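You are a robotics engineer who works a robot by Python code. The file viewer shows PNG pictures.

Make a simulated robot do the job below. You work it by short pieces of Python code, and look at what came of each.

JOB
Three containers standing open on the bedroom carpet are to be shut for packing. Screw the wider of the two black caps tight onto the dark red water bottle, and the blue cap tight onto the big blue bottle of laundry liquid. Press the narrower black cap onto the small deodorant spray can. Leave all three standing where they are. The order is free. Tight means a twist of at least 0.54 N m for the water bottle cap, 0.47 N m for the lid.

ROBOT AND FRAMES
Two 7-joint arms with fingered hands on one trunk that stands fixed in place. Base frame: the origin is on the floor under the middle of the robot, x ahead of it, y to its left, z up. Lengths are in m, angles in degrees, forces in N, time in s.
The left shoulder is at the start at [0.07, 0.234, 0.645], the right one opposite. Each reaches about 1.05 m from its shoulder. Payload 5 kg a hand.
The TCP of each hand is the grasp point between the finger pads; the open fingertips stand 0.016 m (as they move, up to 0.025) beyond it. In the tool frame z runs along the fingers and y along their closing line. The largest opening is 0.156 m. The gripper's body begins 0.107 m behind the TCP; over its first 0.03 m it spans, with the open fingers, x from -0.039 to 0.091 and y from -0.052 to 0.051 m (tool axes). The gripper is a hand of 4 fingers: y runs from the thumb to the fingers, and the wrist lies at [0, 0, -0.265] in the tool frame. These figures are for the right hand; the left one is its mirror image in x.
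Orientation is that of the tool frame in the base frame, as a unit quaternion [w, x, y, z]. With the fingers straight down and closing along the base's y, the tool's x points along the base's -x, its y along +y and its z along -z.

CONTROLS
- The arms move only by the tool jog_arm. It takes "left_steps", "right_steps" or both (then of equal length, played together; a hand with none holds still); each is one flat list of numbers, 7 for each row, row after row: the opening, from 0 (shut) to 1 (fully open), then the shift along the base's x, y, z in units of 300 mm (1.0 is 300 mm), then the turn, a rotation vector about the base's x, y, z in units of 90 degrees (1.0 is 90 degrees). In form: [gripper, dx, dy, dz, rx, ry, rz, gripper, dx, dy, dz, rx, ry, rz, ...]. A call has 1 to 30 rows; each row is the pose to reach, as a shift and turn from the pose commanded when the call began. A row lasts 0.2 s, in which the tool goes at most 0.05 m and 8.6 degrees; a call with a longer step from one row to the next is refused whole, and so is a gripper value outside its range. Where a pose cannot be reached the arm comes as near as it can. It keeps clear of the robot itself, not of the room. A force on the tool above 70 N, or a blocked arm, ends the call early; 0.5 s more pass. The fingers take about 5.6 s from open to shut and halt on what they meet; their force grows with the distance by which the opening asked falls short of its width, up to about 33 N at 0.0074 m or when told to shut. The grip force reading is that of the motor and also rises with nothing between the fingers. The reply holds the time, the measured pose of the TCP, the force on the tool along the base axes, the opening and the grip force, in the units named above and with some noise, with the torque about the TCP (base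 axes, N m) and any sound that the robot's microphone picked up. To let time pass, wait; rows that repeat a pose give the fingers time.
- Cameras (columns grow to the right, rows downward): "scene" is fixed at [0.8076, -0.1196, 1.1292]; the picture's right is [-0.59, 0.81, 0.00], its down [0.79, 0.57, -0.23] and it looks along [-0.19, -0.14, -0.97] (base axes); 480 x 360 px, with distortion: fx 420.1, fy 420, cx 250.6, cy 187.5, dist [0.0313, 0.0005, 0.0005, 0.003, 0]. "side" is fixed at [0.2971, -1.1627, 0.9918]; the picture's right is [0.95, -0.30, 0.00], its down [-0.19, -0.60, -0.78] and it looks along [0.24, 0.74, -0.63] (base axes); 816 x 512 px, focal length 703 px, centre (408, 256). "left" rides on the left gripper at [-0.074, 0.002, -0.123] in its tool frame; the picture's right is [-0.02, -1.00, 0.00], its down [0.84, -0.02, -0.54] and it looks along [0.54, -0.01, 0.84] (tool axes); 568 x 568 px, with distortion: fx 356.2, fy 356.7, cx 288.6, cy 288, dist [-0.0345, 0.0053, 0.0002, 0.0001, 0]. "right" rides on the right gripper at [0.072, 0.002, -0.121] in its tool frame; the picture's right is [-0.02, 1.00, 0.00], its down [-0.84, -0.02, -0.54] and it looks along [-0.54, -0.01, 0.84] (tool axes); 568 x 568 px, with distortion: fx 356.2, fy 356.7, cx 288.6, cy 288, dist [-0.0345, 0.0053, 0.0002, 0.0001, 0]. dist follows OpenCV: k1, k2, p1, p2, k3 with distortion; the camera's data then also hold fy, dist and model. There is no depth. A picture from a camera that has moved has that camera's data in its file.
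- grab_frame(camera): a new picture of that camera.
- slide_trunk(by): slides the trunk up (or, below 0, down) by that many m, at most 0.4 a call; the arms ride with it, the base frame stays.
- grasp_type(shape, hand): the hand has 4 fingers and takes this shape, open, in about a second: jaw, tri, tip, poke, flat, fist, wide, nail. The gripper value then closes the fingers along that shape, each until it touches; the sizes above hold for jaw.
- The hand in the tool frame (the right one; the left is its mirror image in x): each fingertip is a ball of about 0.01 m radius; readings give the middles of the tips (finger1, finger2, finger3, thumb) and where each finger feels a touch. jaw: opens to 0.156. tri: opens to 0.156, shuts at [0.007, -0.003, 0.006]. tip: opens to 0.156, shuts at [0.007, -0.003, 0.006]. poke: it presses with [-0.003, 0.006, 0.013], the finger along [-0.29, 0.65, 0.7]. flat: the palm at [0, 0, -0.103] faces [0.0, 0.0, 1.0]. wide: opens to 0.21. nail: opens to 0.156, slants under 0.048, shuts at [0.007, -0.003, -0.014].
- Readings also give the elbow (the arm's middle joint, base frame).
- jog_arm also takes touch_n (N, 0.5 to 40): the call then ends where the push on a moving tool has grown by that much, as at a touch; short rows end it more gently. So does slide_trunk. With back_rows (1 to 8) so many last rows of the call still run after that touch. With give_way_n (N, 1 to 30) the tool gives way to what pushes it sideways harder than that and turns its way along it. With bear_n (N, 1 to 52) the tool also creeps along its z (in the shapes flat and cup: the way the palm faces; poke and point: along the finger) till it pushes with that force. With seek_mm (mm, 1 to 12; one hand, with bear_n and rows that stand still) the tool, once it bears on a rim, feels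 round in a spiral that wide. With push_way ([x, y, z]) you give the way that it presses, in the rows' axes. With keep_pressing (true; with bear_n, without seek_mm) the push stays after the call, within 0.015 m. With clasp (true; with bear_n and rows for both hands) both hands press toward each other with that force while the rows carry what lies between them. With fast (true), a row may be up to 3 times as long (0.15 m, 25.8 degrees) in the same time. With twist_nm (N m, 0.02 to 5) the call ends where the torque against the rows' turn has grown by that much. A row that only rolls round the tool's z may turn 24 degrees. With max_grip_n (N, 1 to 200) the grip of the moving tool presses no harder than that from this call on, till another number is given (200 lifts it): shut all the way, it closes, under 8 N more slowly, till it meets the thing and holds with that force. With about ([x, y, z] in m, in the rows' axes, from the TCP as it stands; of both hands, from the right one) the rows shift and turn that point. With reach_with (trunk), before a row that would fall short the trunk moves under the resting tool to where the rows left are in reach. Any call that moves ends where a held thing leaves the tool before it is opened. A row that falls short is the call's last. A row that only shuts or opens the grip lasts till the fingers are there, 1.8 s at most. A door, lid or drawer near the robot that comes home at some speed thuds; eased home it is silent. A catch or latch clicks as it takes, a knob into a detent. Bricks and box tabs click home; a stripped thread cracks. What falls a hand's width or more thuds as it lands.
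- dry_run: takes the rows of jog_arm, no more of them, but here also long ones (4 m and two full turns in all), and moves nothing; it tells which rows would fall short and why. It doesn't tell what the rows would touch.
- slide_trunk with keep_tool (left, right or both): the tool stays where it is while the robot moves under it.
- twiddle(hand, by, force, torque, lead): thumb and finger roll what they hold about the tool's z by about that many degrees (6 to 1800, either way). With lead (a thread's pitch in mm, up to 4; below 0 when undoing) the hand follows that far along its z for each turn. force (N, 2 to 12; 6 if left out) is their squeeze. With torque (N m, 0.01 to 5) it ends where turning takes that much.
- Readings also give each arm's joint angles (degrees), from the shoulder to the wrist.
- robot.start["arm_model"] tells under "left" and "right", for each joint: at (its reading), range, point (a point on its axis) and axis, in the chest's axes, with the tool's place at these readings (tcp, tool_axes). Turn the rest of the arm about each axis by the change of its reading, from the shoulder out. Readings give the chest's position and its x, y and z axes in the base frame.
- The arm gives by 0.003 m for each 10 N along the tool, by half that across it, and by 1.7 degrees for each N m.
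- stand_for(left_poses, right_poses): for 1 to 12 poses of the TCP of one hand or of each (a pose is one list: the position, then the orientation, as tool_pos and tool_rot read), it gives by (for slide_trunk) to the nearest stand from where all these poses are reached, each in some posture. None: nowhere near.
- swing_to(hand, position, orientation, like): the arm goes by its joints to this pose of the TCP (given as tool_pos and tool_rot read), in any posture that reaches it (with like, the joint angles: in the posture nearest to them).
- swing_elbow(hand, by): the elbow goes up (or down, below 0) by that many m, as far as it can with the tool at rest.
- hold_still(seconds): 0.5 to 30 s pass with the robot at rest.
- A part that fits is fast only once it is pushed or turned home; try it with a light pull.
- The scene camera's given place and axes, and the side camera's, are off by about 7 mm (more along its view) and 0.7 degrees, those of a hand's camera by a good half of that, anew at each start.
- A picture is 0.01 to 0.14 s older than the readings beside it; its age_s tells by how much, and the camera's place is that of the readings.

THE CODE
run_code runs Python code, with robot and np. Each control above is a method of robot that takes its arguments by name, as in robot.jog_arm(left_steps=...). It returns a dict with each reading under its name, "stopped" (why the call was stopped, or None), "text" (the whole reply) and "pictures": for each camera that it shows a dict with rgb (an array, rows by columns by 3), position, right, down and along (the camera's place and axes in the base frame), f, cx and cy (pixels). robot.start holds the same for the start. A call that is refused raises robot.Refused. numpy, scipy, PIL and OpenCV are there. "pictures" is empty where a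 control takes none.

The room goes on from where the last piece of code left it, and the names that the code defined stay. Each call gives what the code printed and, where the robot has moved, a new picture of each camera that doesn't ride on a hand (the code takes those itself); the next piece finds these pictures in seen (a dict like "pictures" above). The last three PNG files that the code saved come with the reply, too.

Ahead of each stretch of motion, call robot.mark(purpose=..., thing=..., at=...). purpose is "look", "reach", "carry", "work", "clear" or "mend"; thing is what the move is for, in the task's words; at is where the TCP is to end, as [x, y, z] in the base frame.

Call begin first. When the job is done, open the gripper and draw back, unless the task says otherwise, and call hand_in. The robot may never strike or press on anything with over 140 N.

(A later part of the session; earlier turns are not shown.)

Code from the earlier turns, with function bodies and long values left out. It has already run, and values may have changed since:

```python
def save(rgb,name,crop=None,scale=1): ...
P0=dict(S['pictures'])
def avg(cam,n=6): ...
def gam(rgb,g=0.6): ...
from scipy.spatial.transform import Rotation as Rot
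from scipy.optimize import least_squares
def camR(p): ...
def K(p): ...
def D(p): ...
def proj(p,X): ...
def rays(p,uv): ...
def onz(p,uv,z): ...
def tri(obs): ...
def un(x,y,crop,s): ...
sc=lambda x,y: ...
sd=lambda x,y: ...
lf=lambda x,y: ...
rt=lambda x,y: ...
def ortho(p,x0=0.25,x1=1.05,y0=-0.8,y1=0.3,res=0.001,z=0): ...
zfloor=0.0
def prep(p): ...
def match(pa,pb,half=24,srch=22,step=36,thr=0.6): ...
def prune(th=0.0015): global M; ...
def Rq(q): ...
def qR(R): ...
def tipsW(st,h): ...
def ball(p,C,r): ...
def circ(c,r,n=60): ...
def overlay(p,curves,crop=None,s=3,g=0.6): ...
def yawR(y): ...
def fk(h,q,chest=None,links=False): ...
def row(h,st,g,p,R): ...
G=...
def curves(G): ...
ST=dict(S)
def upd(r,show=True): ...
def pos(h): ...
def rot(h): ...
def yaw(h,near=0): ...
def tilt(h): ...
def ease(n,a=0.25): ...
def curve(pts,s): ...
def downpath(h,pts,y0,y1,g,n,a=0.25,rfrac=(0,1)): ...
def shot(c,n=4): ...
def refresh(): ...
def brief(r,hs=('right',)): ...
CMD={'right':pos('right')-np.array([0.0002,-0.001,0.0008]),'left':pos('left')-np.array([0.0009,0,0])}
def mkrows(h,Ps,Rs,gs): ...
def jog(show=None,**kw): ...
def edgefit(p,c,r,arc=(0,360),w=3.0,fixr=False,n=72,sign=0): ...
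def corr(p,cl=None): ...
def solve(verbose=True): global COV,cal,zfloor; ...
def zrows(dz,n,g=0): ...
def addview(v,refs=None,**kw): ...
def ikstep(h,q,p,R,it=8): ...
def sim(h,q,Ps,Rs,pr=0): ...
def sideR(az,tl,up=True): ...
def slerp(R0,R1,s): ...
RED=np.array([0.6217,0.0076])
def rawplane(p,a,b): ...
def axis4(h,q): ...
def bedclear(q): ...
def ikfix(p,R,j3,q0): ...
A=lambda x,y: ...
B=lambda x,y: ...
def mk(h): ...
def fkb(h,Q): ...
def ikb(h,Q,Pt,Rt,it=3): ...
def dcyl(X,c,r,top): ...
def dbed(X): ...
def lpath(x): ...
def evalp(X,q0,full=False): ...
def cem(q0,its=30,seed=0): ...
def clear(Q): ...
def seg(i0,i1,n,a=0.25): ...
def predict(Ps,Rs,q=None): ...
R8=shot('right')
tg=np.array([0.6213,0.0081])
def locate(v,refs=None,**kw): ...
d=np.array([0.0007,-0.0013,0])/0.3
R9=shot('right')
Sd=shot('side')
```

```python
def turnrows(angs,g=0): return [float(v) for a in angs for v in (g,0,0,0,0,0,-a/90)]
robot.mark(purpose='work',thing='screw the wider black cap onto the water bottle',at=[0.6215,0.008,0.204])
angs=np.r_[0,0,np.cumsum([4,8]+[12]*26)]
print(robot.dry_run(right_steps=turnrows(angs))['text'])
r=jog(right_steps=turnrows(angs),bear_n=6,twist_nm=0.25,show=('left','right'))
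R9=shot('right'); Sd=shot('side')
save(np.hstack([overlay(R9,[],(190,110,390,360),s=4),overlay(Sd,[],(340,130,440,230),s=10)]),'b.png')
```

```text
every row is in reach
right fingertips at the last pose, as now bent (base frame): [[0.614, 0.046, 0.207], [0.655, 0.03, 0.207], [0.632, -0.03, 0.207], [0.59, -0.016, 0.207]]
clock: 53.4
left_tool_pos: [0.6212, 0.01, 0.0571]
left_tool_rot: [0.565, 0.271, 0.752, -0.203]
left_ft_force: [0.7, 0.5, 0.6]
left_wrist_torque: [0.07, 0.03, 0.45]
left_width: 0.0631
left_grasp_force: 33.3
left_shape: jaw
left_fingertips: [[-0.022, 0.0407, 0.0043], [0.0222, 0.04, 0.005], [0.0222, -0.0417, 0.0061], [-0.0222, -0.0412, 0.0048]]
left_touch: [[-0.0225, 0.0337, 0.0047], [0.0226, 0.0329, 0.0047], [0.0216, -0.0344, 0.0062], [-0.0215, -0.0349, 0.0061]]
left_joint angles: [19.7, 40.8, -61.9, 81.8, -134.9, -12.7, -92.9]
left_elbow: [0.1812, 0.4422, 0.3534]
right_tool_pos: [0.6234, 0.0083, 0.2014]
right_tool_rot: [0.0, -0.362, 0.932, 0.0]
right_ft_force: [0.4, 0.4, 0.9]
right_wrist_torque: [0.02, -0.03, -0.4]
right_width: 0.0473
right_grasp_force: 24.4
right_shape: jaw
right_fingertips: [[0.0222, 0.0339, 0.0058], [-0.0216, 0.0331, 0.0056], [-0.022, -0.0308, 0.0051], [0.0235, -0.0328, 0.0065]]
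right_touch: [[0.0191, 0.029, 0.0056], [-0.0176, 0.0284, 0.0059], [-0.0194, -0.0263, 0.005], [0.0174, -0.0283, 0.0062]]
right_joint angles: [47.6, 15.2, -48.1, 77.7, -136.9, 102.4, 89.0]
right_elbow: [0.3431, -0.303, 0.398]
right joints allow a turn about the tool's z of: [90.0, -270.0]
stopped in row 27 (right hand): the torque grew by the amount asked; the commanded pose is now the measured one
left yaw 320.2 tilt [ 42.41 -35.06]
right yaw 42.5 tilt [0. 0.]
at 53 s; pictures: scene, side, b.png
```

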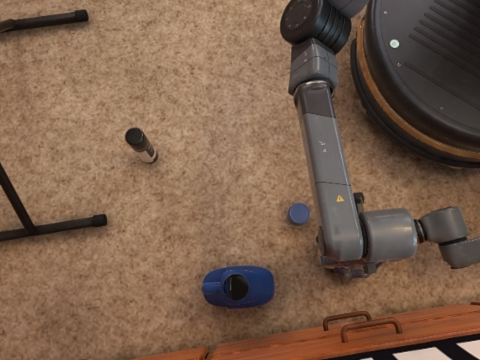

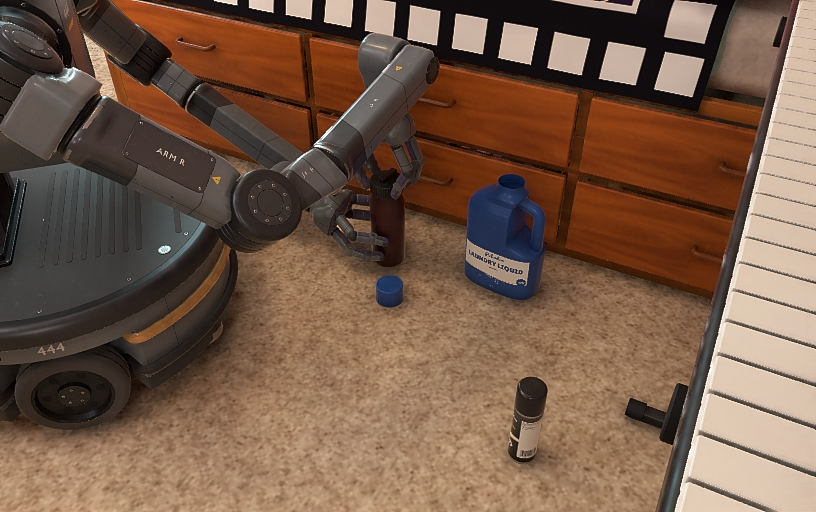

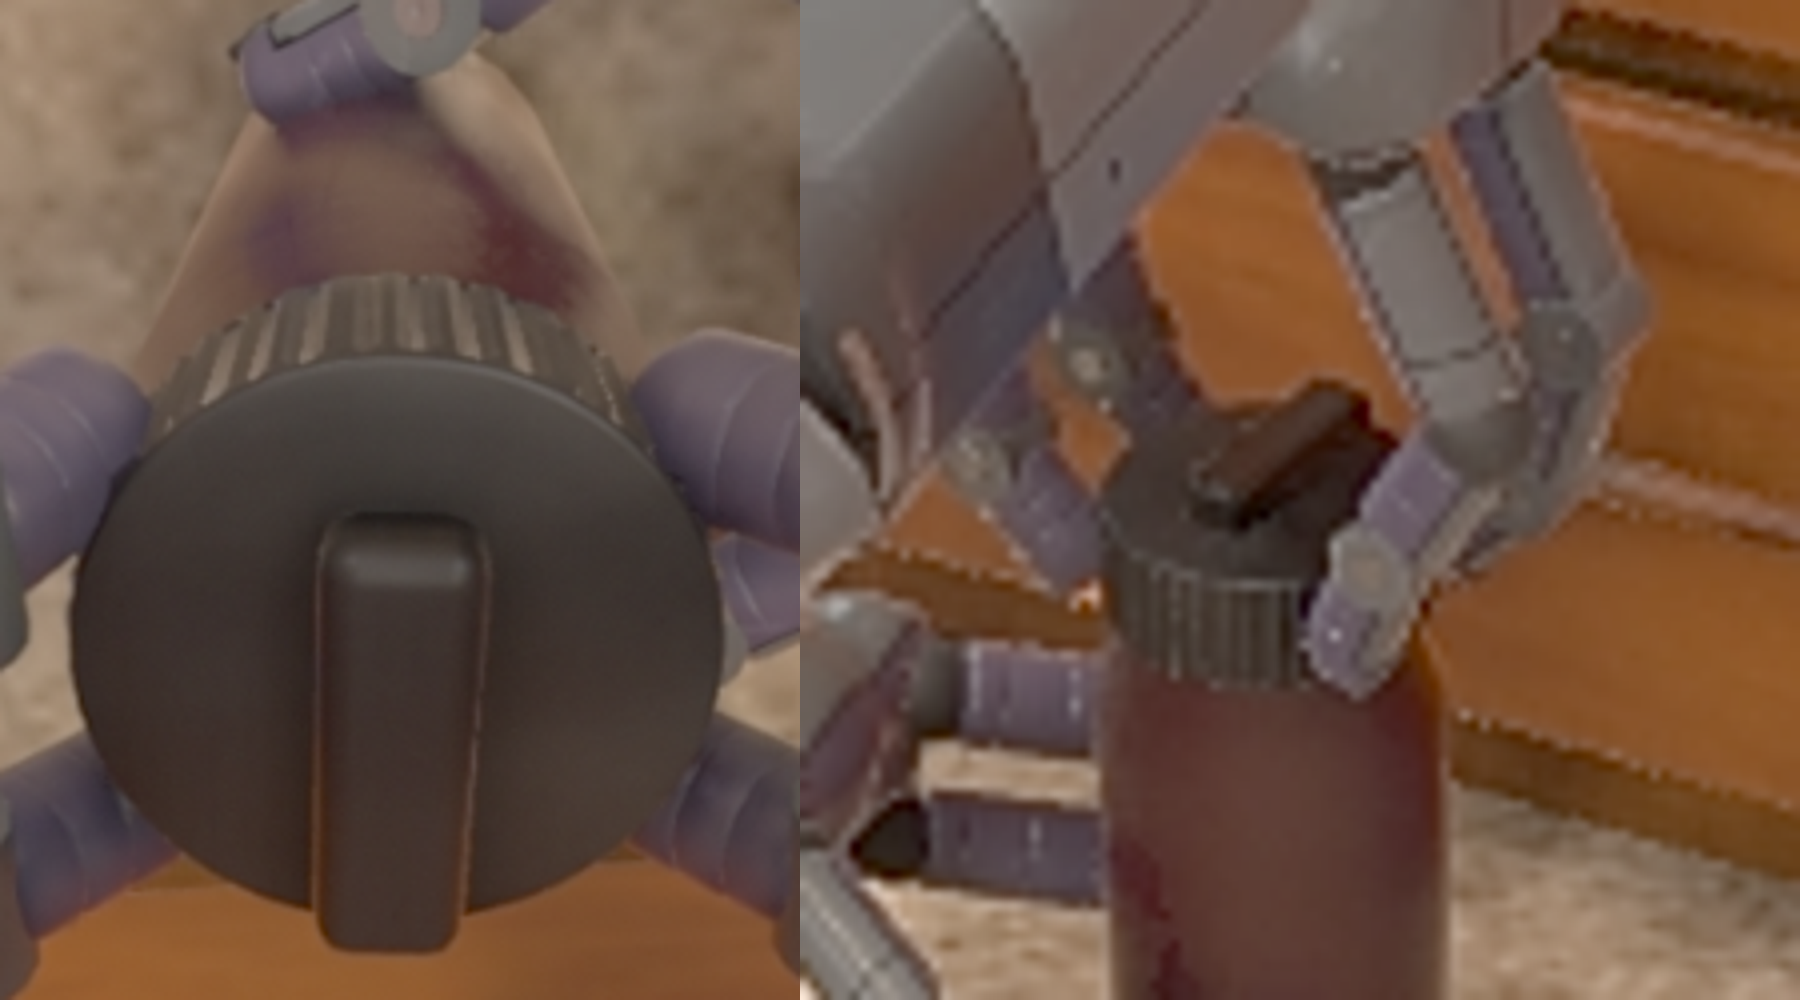

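```python
def step(a,n=2,hs=('left','right'),**kw):
    r=robot.jog_arm(right_steps=turnrows(np.linspace(0,a,n+1)[1:]),**kw); upd(r,False)
    print('step',a,'yaw',round(yaw('right',100),1),'T',ST['right_wrist_torque'],'F',ST['right_ft_force'],'TL',ST['left_wrist_torque'],pos('right'),r['stopped'],[l for l in r['text'].split('\n') if 'heard' in l])
    return ST['right_wrist_torque'][2]
t=step(6,2)
if t<0.55: t=step(4,2)
```

```text
step 6 yaw 38.2 T [-0.04, 0.05, 0.53] F [-0.9, -0.5, 0.1] TL [-0.07, 0.05, -0.52] [0.6234 0.0076 0.2016] None []
step 4 yaw 34.2 T [-0.01, 0.09, 0.77] F [-1.3, 0.1, 1.5] TL [-0.05, 0.05, -0.79] [0.6233 0.0071 0.2016] None []
at 55 s; pictures: scene, side
```

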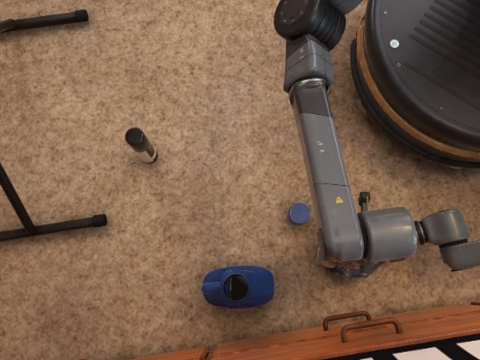

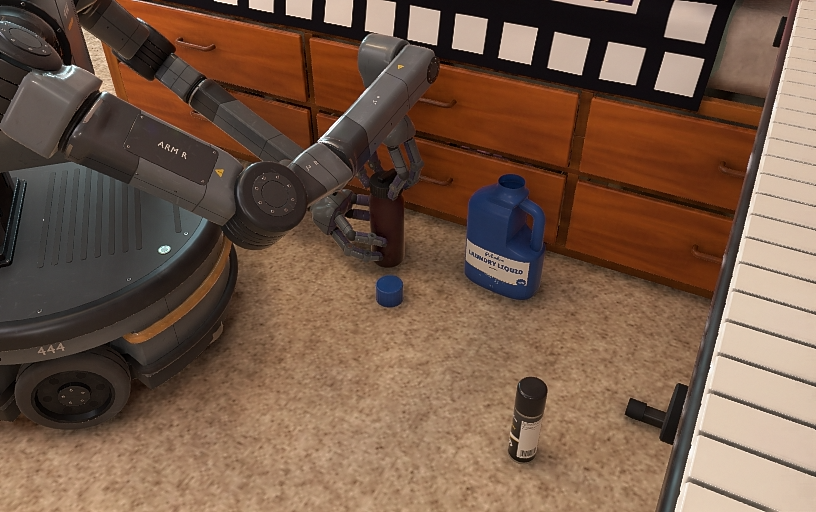

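```python
robot.mark(purpose='clear',thing='dark red water bottle',at=[0.622,0.008,0.26])
r=jog(left_steps=[0.66,0,0,0,0,0,0],right_steps=[0.52,0,0,0,0,0,0])
CMD['right']=pos('right')
BLU=np.array(G['blue'][0]); n=19
Rl=rot('left'); endL=CMD['left']-0.125*Rl.apply([0,0,1])+[0,0,0.02]
sl=np.r_[ease(10,0.3),np.ones(n-10)]; PsL=curve([CMD['left'],endL],sl)
print(predict(PsL,[Rl]*n))
rowsL=mkrows('left',PsL,[Rl]*n,[0.72]*n)
pts=[[0.622,0.007,0.29],[0.59,-0.14,0.29],[BLU[0],BLU[1]-0.012,0.17],[*BLU,0.09]]
rowsR=downpath('right',pts,34,100,0.48,n,a=0.2,rfrac=(0.08,0.7))
print(robot.dry_run(left_steps=rowsL,right_steps=rowsR)['text'])
HR=np.array([[0,0,-0.14,0.058],[0.078,0,-0.125,0.025]]+[[a*0.022,b*0.072,-0.04,0.015] for a in(-1,1) for b in(-1,1)]+[[a*0.022,b*0.05,0.006,0.011] for a in(-1,1) for b in(-1,1)])
def rclear(rows,c,r,top):
    out=[]
    for w in np.reshape(rows,(-1,7)):
        H=(Rot.from_rotvec(w[4:]*np.pi/2)*rot('right')).apply(HR[:,:3])+CMD['right']+w[1:4]*0.3
        out.append((dcyl(H,c,r,top)-HR[:,3]).min())
    return np.round(out,3)
print(rclear(rowsR,RED,0.036,0.216))
```

```text
clock: 56.8
left_tool_pos: [0.6205, 0.0106, 0.0581]
left_tool_rot: [0.565, 0.275, 0.75, -0.206]
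left_ft_force: [-0.2, -0.7, -0.3]
left_mean force: [0.22, 0.17, 0.13]
left_wrist_torque: [0.01, -0.04, -0.05]
left_width: 0.0995
left_grasp_force: 0.0
left_shape: jaw
left_fingertips: [[-0.0217, 0.0611, 0.0066], [0.0218, 0.0611, 0.0062], [0.0224, -0.0612, 0.0064], [-0.0218, -0.0609, 0.0056]]
left_joint angles: [20.6, 41.0, -63.1, 81.5, -135.3, -13.2, -91.9]
left_elbow: [0.1828, 0.4418, 0.3556]
right_tool_pos: [0.6232, 0.0067, 0.2006]
right_tool_rot: [-0.001, -0.285, 0.959, 0.0]
right_ft_force: [-0.3, 0.0, -0.6]
right_mean force: [-0.25, -0.07, 0.02]
right_wrist_torque: [0.01, 0.01, 0.01]
right_width: 0.0814
right_grasp_force: 0.0
right_shape: jaw
right_fingertips: [[0.0217, 0.0505, 0.0063], [-0.0211, 0.0519, 0.0055], [-0.022, -0.0497, 0.0061], [0.0224, -0.0497, 0.0065]]
right_joint angles: [50.3, 17.1, -52.6, 77.2, -132.5, 100.3, 100.2]
right_elbow: [0.3468, -0.3135, 0.4096]
left joints allow a turn about the tool's z of: [100.0, -280.0]
right joints allow a turn about the tool's z of: [80.0, -280.0]
left yaw 319.5 tilt [ 42.08 -35.52]
right yaw 33.1 tilt [-0.11 -0.03]
left read-cmd [-0.0011  0.      0.0001]
right read-cmd [-0.0002 -0.0016 -0.0008]
(array([0.0566, 0.0467, 0.0309, 0.0446]), array([   5.,   60.,  -54.,  102., -128.,  -16.,  -98.]))
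left 19 rows; max step 0.0188 0.0
right 19 rows; max step 0.0252 7.1
every row is in reach
left fingertips at the last pose, as now bent (base frame): [[0.577, 0.126, 0.132], [0.568, 0.134, 0.09], [0.489, 0.041, 0.089], [0.498, 0.033, 0.132]]
right fingertips at the last pose, as now bent (base frame): [[0.539, -0.15, 0.085], [0.532, -0.106, 0.085], [0.631, -0.089, 0.085], [0.639, -0.132, 0.085]]
[0.006 0.006 0.006 0.021 0.04  0.053 0.059 0.069 0.082 0.087 0.079 0.069 0.062 0.058 0.055 0.052 0.044 0.041 0.04 ]
at 57 s; pictures: scene, side
```

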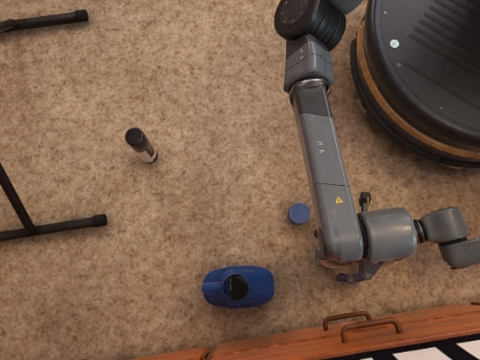

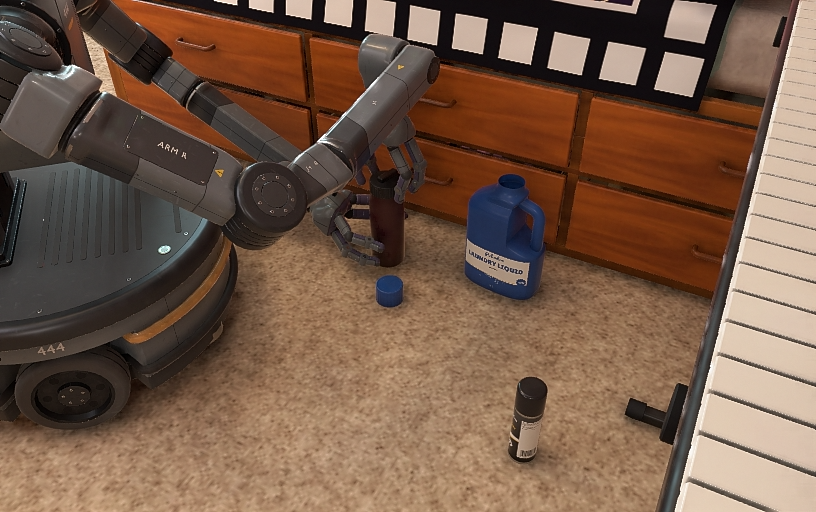

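```python
robot.mark(purpose='reach',thing='blue cap',at=[*BLU,0.03])
rowsR=downpath('right',pts,34,113,np.r_[[0.52]*5,[0.45]*(n-5)],n,a=0.2,rfrac=(0.08,0.85))
print(rclear(rowsR,RED,0.036,0.216))
r=jog(left_steps=rowsL,right_steps=rowsR)
G['blue'][1]=[(0.028,0),(0.028,0.037)]
R10=shot('right'); save(overlay(R10,curves({'b':G['blue']}),s=2),'a.png')
print(edgefit(R10,[*BLU,0.037],0.028,arc=(20,200),w=5))
Sd=shot('side'); save(overlay(Sd,[],(340,140,440,320),s=6),'b.png')
```

```text
right 19 rows; max step 0.0252 6.8
[0.006 0.006 0.006 0.021 0.04  0.053 0.059 0.068 0.081 0.088 0.081 0.072 0.061 0.048 0.039 0.036 0.033 0.032 0.031]
clock: 60.9
left_tool_pos: [0.5272, 0.0878, 0.1119]
left_tool_rot: [0.564, 0.275, 0.751, -0.206]
left_ft_force: [-0.3, -0.2, 0.0]
left_wrist_torque: [0.01, 0.02, -0.02]
left_width: 0.1073
left_grasp_force: 0.0
left_shape: jaw
left_fingertips: [[-0.0218, 0.0653, 0.0065], [0.0215, 0.0663, 0.006], [0.0215, -0.0648, 0.0062], [-0.0219, -0.0657, 0.0067]]
left_joint angles: [5.0, 60.0, -54.3, 102.1, -127.7, -16.2, -98.5]
left_elbow: [0.108, 0.5237, 0.4207]
right_tool_pos: [0.585, -0.1184, 0.0914]
right_tool_rot: [0.001, 0.833, -0.553, -0.002]
right_ft_force: [0.2, -0.6, 0.2]
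right_wrist_torque: [-0.01, -0.02, -0.01]
right_width: 0.0699
right_grasp_force: 0.0
right_shape: jaw
right_fingertips: [[0.0219, 0.0439, 0.0062], [-0.0217, 0.0443, 0.0066], [-0.0213, -0.0449, 0.0058], [0.0221, -0.0447, 0.006]]
right_joint angles: [49.3, 37.9, -68.0, 83.7, -120.4, 81.9, 18.9]
right_elbow: [0.3033, -0.4267, 0.434]
left joints allow a turn about the tool's z of: [100.0, -280.0]
right joints allow a turn about the tool's z of: [170.0, -190.0]
left yaw 319.7 tilt [ 42.04 -35.5 ]
right yaw 112.8 tilt [-0.25  0.03]
left read-cmd [-0.0026 -0.0003 -0.0007]
right read-cmd [-0.001   0.0019  0.0014]
(array([ 0.5872, -0.1189,  0.037 ]), np.float64(0.027711621894082827), np.float64(0.00016413392548226408))
at 61 s; pictures: scene, side, a.png, b.png
```

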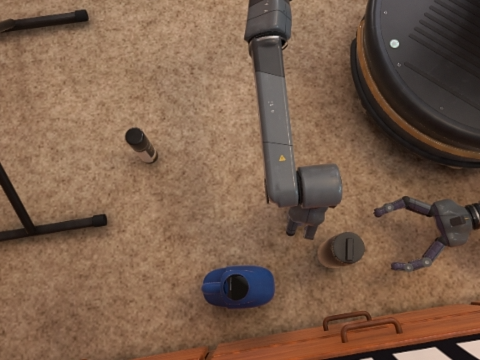

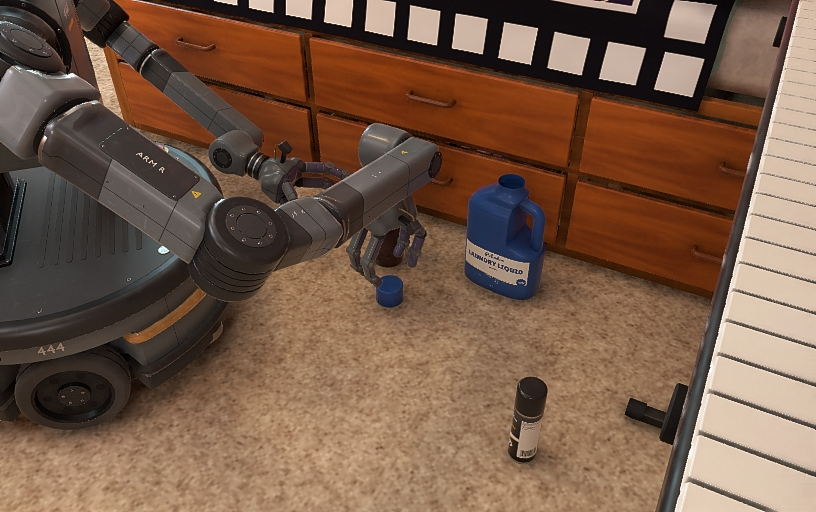

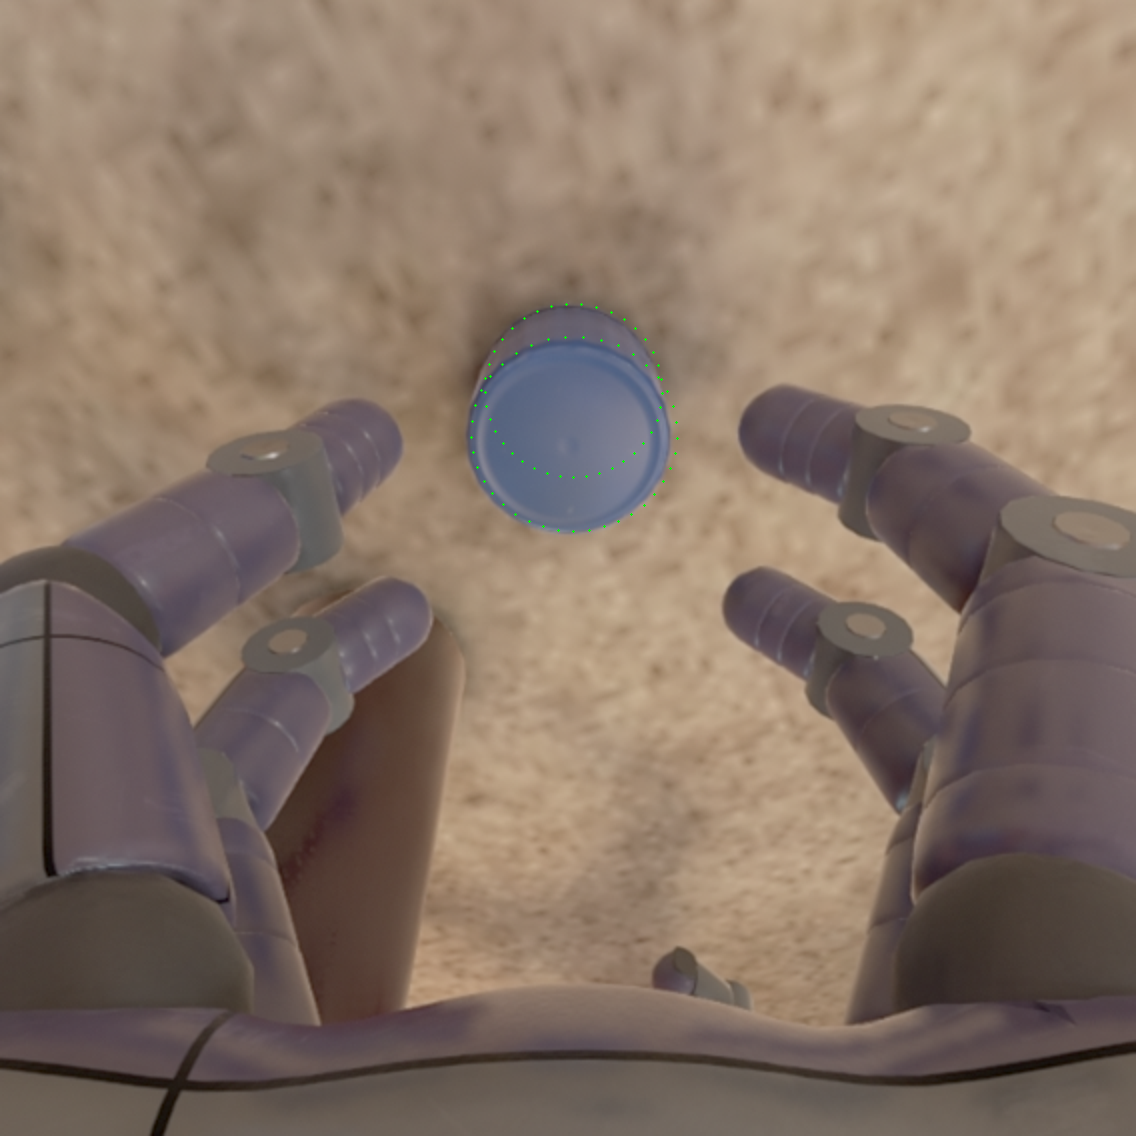

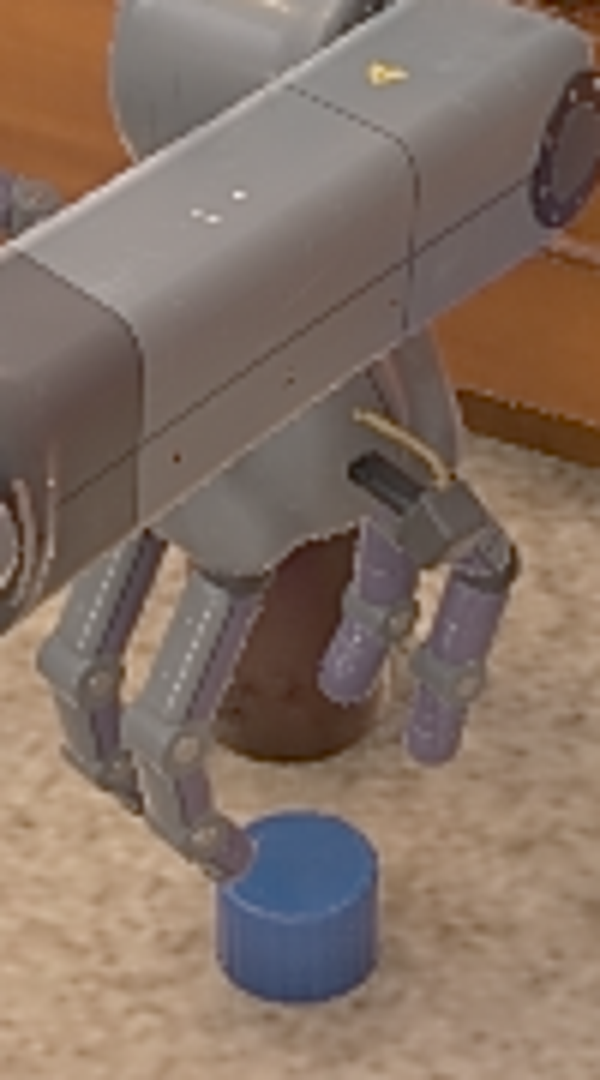

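```python
r=jog(right_steps=downpath('right',[[0.5875,-0.1207,0.0315]],113,113,0.40,6,a=0.35))
r=jog(right_steps=[0,0,0,0,0,0,0],max_grip_n=25)
R11=shot('right'); locate(R11,[R10,P0['side']]); save(overlay(R11,[circ([*pos('right')[:2],z],0.0277) for z in(0,0.037)],s=2),'a.png')
c,rr,e=edgefit(R11,[*pos('right')[:2],0.037],0.0277,arc=(0,226),w=4); print(c,rr,e,rot('right').inv().apply(c-pos('right')))
ZG=pos('right')[2]
JUG=np.array(G['jug'][0])
pts=[[0.587,-0.125,0.2],[0.66,-0.17,0.35],[JUG[0]-0.008,JUG[1]-0.026,0.335]]
rows=downpath('right',pts,113,262,0,24,a=0.17,rfrac=(0.07,1))
print(rclear(rows,RED,0.036,0.216)); print(rclear(rows,JUG,0.09,0.25))
print(robot.dry_run(right_steps=rows)['text'])
s=ease(24); o=sim('right',ST['right_joint angles'],list(curve([pos('right')]+pts,s))+[[*JUG,0.3],[*JUG,0.27],[*JUG,0.25]],[yawR(113+149*t) for t in s]+[yawR(262)]*3,3)
```

```text
right 6 rows; max step 0.0154 0.3
clock: 62.5
right_tool_pos: [0.5883, -0.1201, 0.0317]
right_tool_rot: [-0.002, 0.833, -0.553, 0.001]
right_ft_force: [-0.4, 0.0, -0.7]
right_wrist_torque: [0.02, 0.0, -0.01]
right_width: 0.0624
right_grasp_force: 0.2
right_shape: jaw
right_fingertips: [[0.0226, 0.0403, 0.0059], [-0.0222, 0.0415, 0.006], [-0.022, -0.041, 0.0073], [0.0222, -0.0411, 0.0065]]
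right_joint angles: [46.6, 35.1, -69.6, 77.1, -122.5, 75.8, 16.7]
right_elbow: [0.3003, -0.4114, 0.4129]
right joints allow a turn about the tool's z of: [170.0, -190.0]
right yaw 112.8 tilt [0.22 0.13]
right read-cmd [0.0008 0.0006 0.0002]
clock: 64.2
right_tool_pos: [0.5884, -0.1203, 0.032]
right_tool_rot: [-0.004, 0.833, -0.553, 0.001]
right_ft_force: [-0.5, -0.2, -0.7]
right_mean force: [0.11, -0.07, 0.21]
right_wrist_torque: [-0.01, 0.01, 0.0]
right_width: 0.0385
right_grasp_force: 24.9
right_shape: jaw
right_fingertips: [[0.0219, 0.0268, 0.0059], [-0.0224, 0.0278, 0.0051], [-0.0211, -0.0275, 0.0043], [0.0227, -0.0259, 0.0049]]
right_touch: [[0.0168, 0.0228, 0.0057], [-0.0188, 0.0213, 0.0047], [-0.0172, -0.0224, 0.0045], [0.0189, -0.0213, 0.0055]]
right_joint angles: [46.6, 35.1, -69.6, 77.2, -122.5, 75.8, 16.7]
right_elbow: [0.2994, -0.4117, 0.4139]
right joints allow a turn about the tool's z of: [170.0, -190.0]
right yaw 112.8 tilt [0.35 0.32]
right read-cmd [0.0009 0.0004 0.0005]
right right 133 med shift [-0.0011  0.0012] ncc 0.98
side right 117 med shift [0.0007 0.0016] ncc 0.93
right right 135 med shift [-0.0003 -0.0002] ncc 0.98
side right 116 med shift [0.0015 0.0001] ncc 0.94
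dv [ 0.04 -0.23 -0.01] [-0.1 -2.   0.5] 0.65
[ 0.5875 -0.1181  0.037 ] 0.02819682773242901 0.00015118845472258252 [-0.0024 -0.0001 -0.005 ]
right 24 rows; max step 0.0236 8.1
[0.032 0.033 0.033 0.029 0.021 0.016 0.013 0.013 0.021 0.039 0.054 0.066 0.082 0.098 0.113 0.126 0.137 0.148 0.159 0.171 0.182 0.19  0.195 0.196]
[0.062 0.062 0.062 0.063 0.067 0.072 0.066 0.066 0.073 0.085 0.096 0.093 0.082 0.072 0.064 0.061 0.064 0.068 0.07  0.07  0.07  0.069 0.068 0.068]
every row is in reach
right fingertips at the last pose, as now bent (base frame): [[0.85, -0.147, 0.33], [0.845, -0.19, 0.331], [0.79, -0.183, 0.331], [0.797, -0.138, 0.331]]
2 [  48.   36.  -70.   79. -121.   78.   11.] elb [ 0.303 -0.416  0.423] bed 0.682 wr [ 0.588 -0.121  0.316] err 0.0
5 [  53.   39.  -70.   85. -118.   82.   -6.] elb [ 0.308 -0.433  0.448] bed 0.689 wr [ 0.59  -0.124  0.375] err 0.0
8 [  59.   42.  -70.   89. -112.   88.  -29.] elb [ 0.317 -0.447  0.481] bed 0.693 wr [ 0.598 -0.131  0.452] err 0.0
11 [  65.   43.  -69.   89. -108.   93.  -56.] elb [ 0.327 -0.453  0.512] bed 0.69 wr [ 0.618 -0.144  0.527] err 0.0
14 [  72.   40.  -68.   80. -105.   97.  -86.] elb [ 0.348 -0.437  0.54 ] bed 0.664 wr [ 0.667 -0.16   0.582] err 0.0
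17 [  78.   31.  -70.   60. -106.   97. -120.] elb [ 0.383 -0.388  0.561] bed 0.605 wr [ 0.742 -0.166  0.601] err 0.0
20 [  82.   20.  -71.   40. -107.   94. -148.] elb [ 0.409 -0.327  0.579] bed 0.543 wr [ 0.801 -0.166  0.601] err 0.0
23 [  84.   15.  -71.   30. -108.   93. -159.] elb [ 0.416 -0.296  0.588] bed 0.516 wr [ 0.82  -0.166  0.6  ] err 0.0
26 [  80.    6.  -72.   16. -109.   85. -163.] elb [ 0.419 -0.241  0.564] bed 0.476 wr [ 0.828 -0.14   0.515] err 0.0
at 64 s; pictures: scene, side, a.png
```

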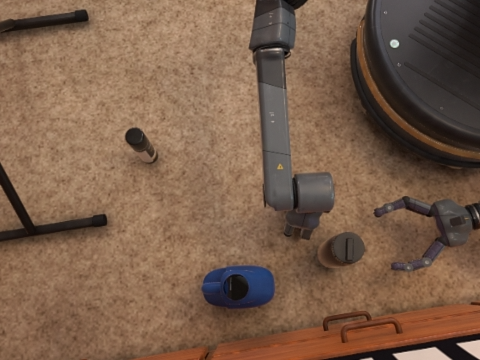

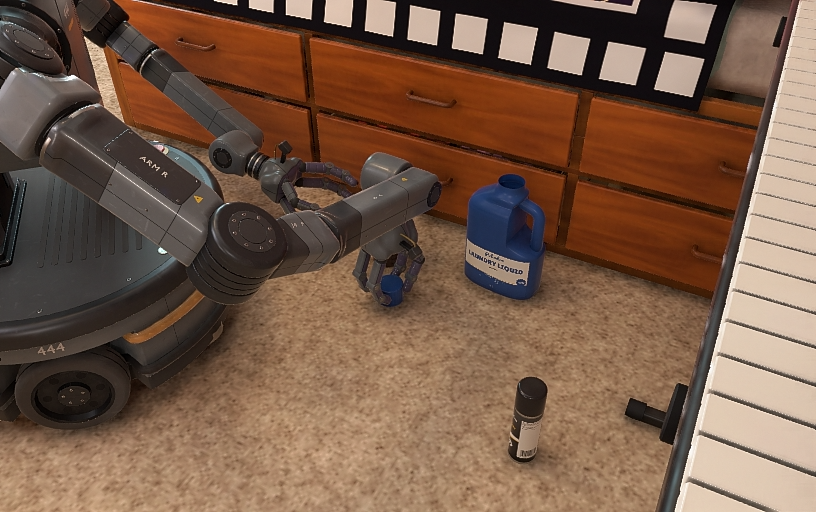

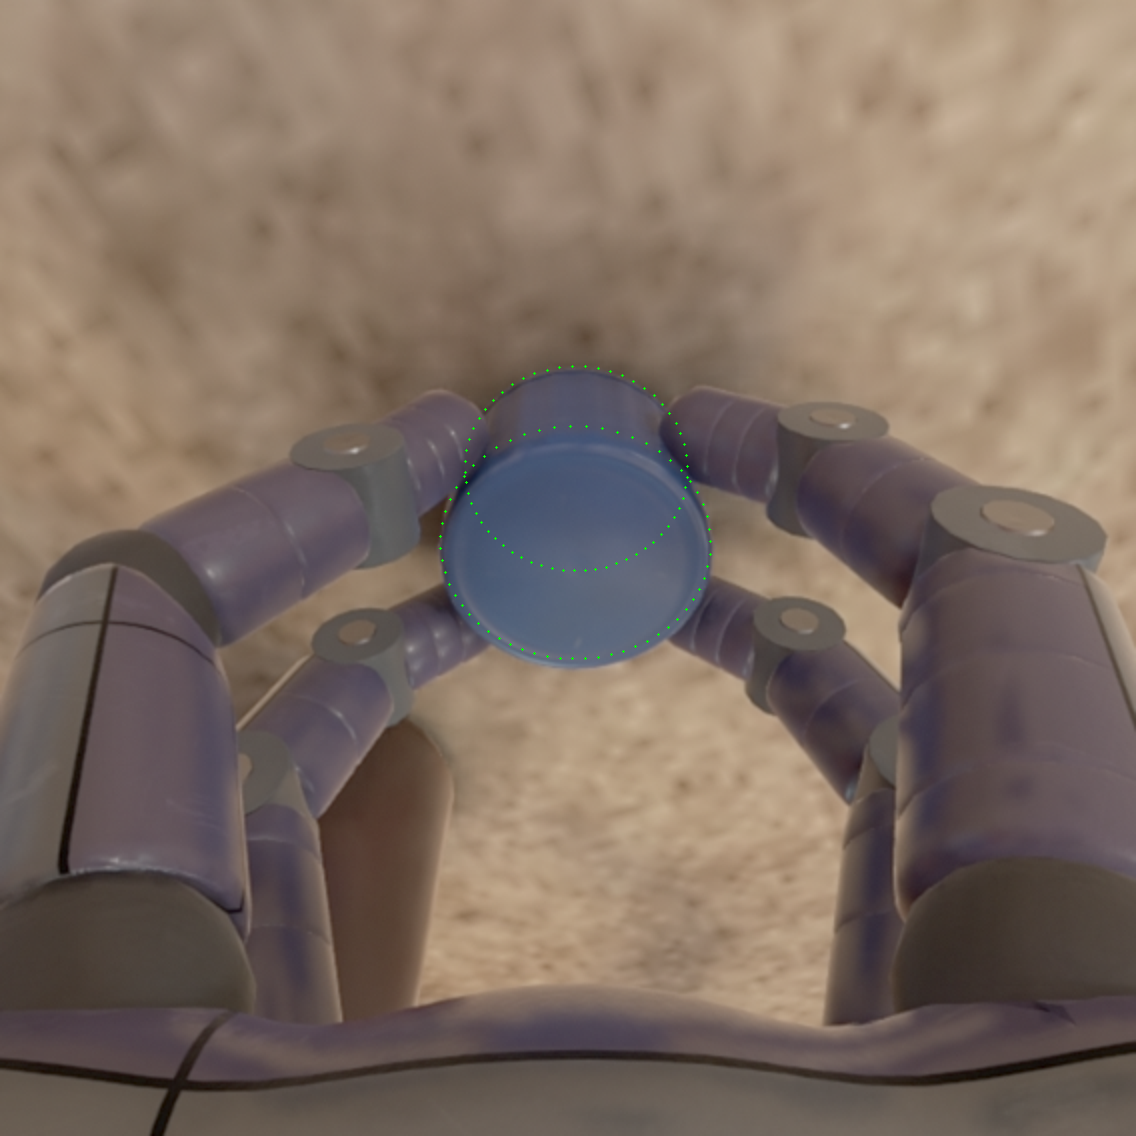

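```python
robot.mark(purpose='carry',thing='blue cap to the laundry liquid bottle',at=[*JUG,0.27])
pts=[[0.588,-0.16,0.18],[0.67,-0.2,0.35],[JUG[0]-0.006,JUG[1]-0.026,0.335]]
rows=downpath('right',pts,113,262,0,24,a=0.17,rfrac=(0.07,1))
print(rclear(rows,RED,0.036,0.216).min(),rclear(rows,JUG,0.09,0.25).min())
Sc0=shot('scene'); Sd0=shot('side')
r=jog(right_steps=rows)
R12=shot('right'); locate(R12,[P0['side'],P0['scene']])
save(overlay(R12,[circ([*JUG,0.2503],0.0255)]+[circ(pos('right')+[0,0,z-ZG],0.0277) for z in(0,0.039)],s=2),'a.png')
print('mouth',edgefit(R12,[*JUG,0.2503],0.0255,arc=(-20,190),w=4))
for z in (0.038,0.039,0.040):
    c,rr,e=edgefit(R12,pos('right')+[0,0,z-ZG],0.0277,arc=(160,365),w=4); print(c,rr,e,rot('right').inv().apply(c-pos('right')))
```

```text
right 24 rows; max step 0.0235 8.1
0.033 0.061
clock: 69.5
right_tool_pos: [0.821, -0.164, 0.3379]
right_tool_rot: [-0.001, 0.753, 0.658, 0.001]
right_ft_force: [0.3, -0.5, 0.2]
right_wrist_torque: [-0.02, 0.0, -0.02]
right_width: 0.0385
right_grasp_force: 24.9
right_shape: jaw
right_fingertips: [[0.0222, 0.0267, 0.0044], [-0.0224, 0.0278, 0.0051], [-0.0211, -0.0275, 0.0043], [0.0221, -0.0257, 0.0048]]
right_touch: [[0.0166, 0.0233, 0.0068], [-0.0187, 0.0219, 0.0053], [-0.0168, -0.0232, 0.0049], [0.019, -0.0213, 0.0048]]
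right_joint angles: [83.9, 14.7, -71.5, 28.7, -107.6, 92.8, -159.6]
right_elbow: [0.4176, -0.2917, 0.5897]
right joints allow a turn about the tool's z of: [330.0, -10.0]
right yaw 262.3 tilt [0.01 0.16]
right read-cmd [-0.0011  0.0019  0.0029]
side right 436 med shift [0.0006 0.0012] ncc 0.97
scene right 975 med shift [0.0011 0.0012] ncc 0.98
side right 437 med shift [0. 0.] ncc 0.98
scene right 973 med shift [-0.  0.] ncc 0.99
dv [-0.02  0.03  0.11] [-1.1 -0.8 -0. ] 0.2
mouth (array([ 0.8282, -0.1396,  0.2503]), np.float64(0.025573141795383735), np.float64(0.00010771534472049996))
[ 0.82   -0.1626  0.3439] 0.027349846641242126 0.00011534904110145974 [ 0.0012 -0.0012 -0.006 ]
[ 0.8201 -0.1621  0.3449] 0.027127600212677374 0.0001310643723299778 [ 0.0018 -0.0012 -0.007 ]
[ 0.8204 -0.1612  0.3459] 0.027121205800111275 0.0001519042521859141 [ 0.0027 -0.001  -0.008 ]
at 69 s; pictures: scene, side, a.png
```

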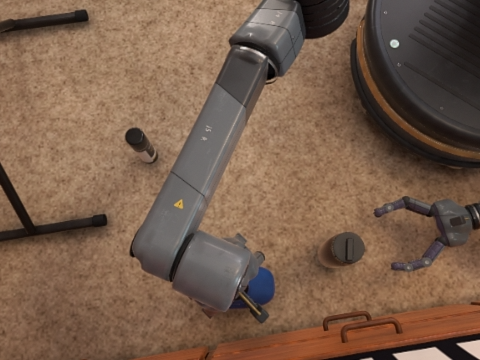

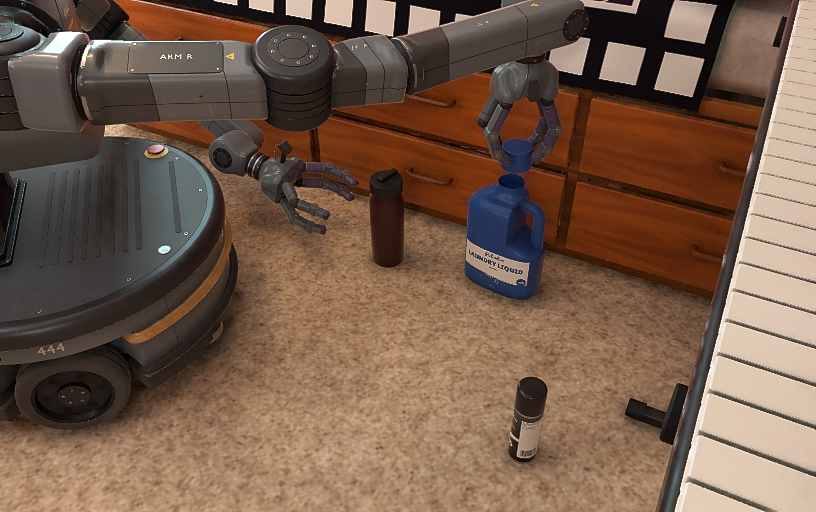

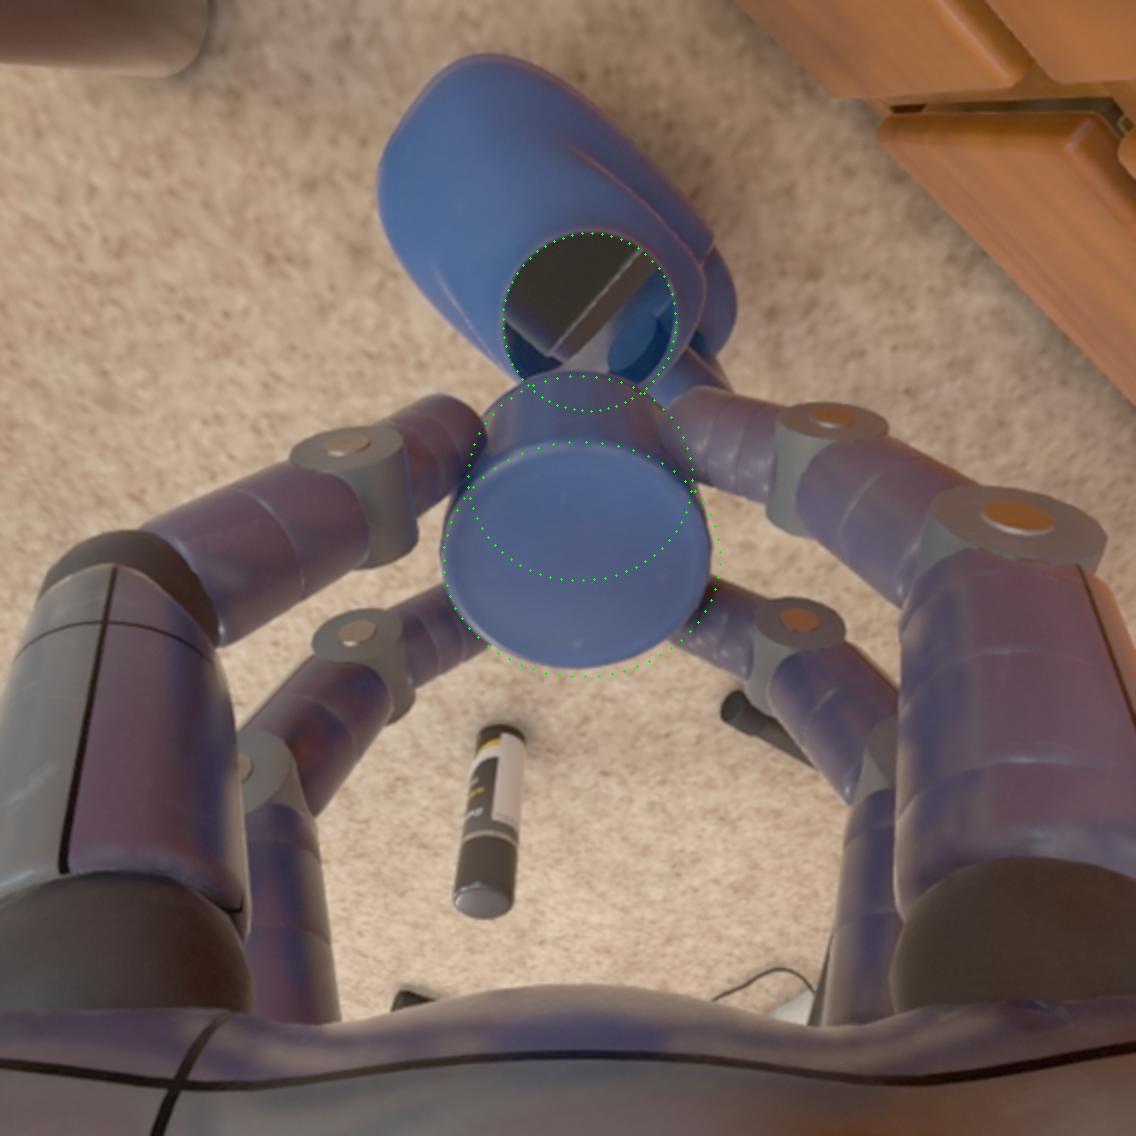

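```python
tg=CMD['right'][:2]+[0.0081,0.0239]
r=jog(right_steps=downpath('right',[[*tg,0.32],[*tg,0.287]],262,264,0,6,a=0.35))
R13=shot('right'); locate(R13,[R12,P0['scene']]); Sd=shot('side')
for z in (0.2925,0.2935,0.2945):
    print(edgefit(R13,[*JUG,z],0.0275,arc=(160,365),w=4))
cv=[circ([0.8282,-0.1396,z],0.0277) for z in(0.256,0.294)]
save(np.hstack([overlay(R13,cv,(190,110,390,360),s=4),overlay(Sd,cv,(465,130,565,230),s=10)]),'b.png')
```

```text
right 6 rows; max step 0.0149 0.4
clock: 71.2
right_tool_pos: [0.8318, -0.1407, 0.3117]
right_tool_rot: [0.002, 0.744, 0.668, 0.01]
right_ft_force: [-1.9, -6.0, 39.1]
right_wrist_torque: [0.31, 0.04, -0.04]
right_width: 0.0396
right_grasp_force: 25.0
right_shape: jaw
right_fingertips: [[0.0222, 0.0267, 0.0044], [-0.022, 0.027, 0.0043], [-0.0211, -0.0275, 0.0043], [0.0221, -0.0257, 0.0048]]
right_touch: [[0.0177, 0.024, 0.0046], [-0.0187, 0.022, 0.0053], [-0.0183, -0.0228, 0.0045], [0.0189, -0.0206, 0.005]]
right_joint angles: [83.1, 9.4, -71.8, 21.6, -107.9, 89.0, -162.8]
right_elbow: [0.4194, -0.2602, 0.5848]
right joints allow a turn about the tool's z of: [330.0, -10.0]
right yaw 263.8 tilt [1.01 0.6 ]
right read-cmd [0.0016 0.0013 0.0247]
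right right 900 med shift [0.0002 0.0006] ncc 0.99
scene right 873 med shift [0.0002 0.0006] ncc 0.98
right right 901 med shift [0. 0.] ncc 0.99
scene right 874 med shift [-0.  0.] ncc 0.99
dv [ 0.01  0.02 -0.03] [-0.5 -0.1  0.5] 0.16
(array([ 0.8294, -0.1407,  0.2925]), np.float64(0.02834903202453543), np.float64(0.0011462270336154122))
(array([ 0.8282, -0.141 ,  0.2935]), np.float64(0.028823472556126137), np.float64(0.0008537891343726525))
(array([ 0.8272, -0.1415,  0.2945]), np.float64(0.028960778055130944), np.float64(0.0012703253941533776))
at 71 s; pictures: scene, side, b.png
```

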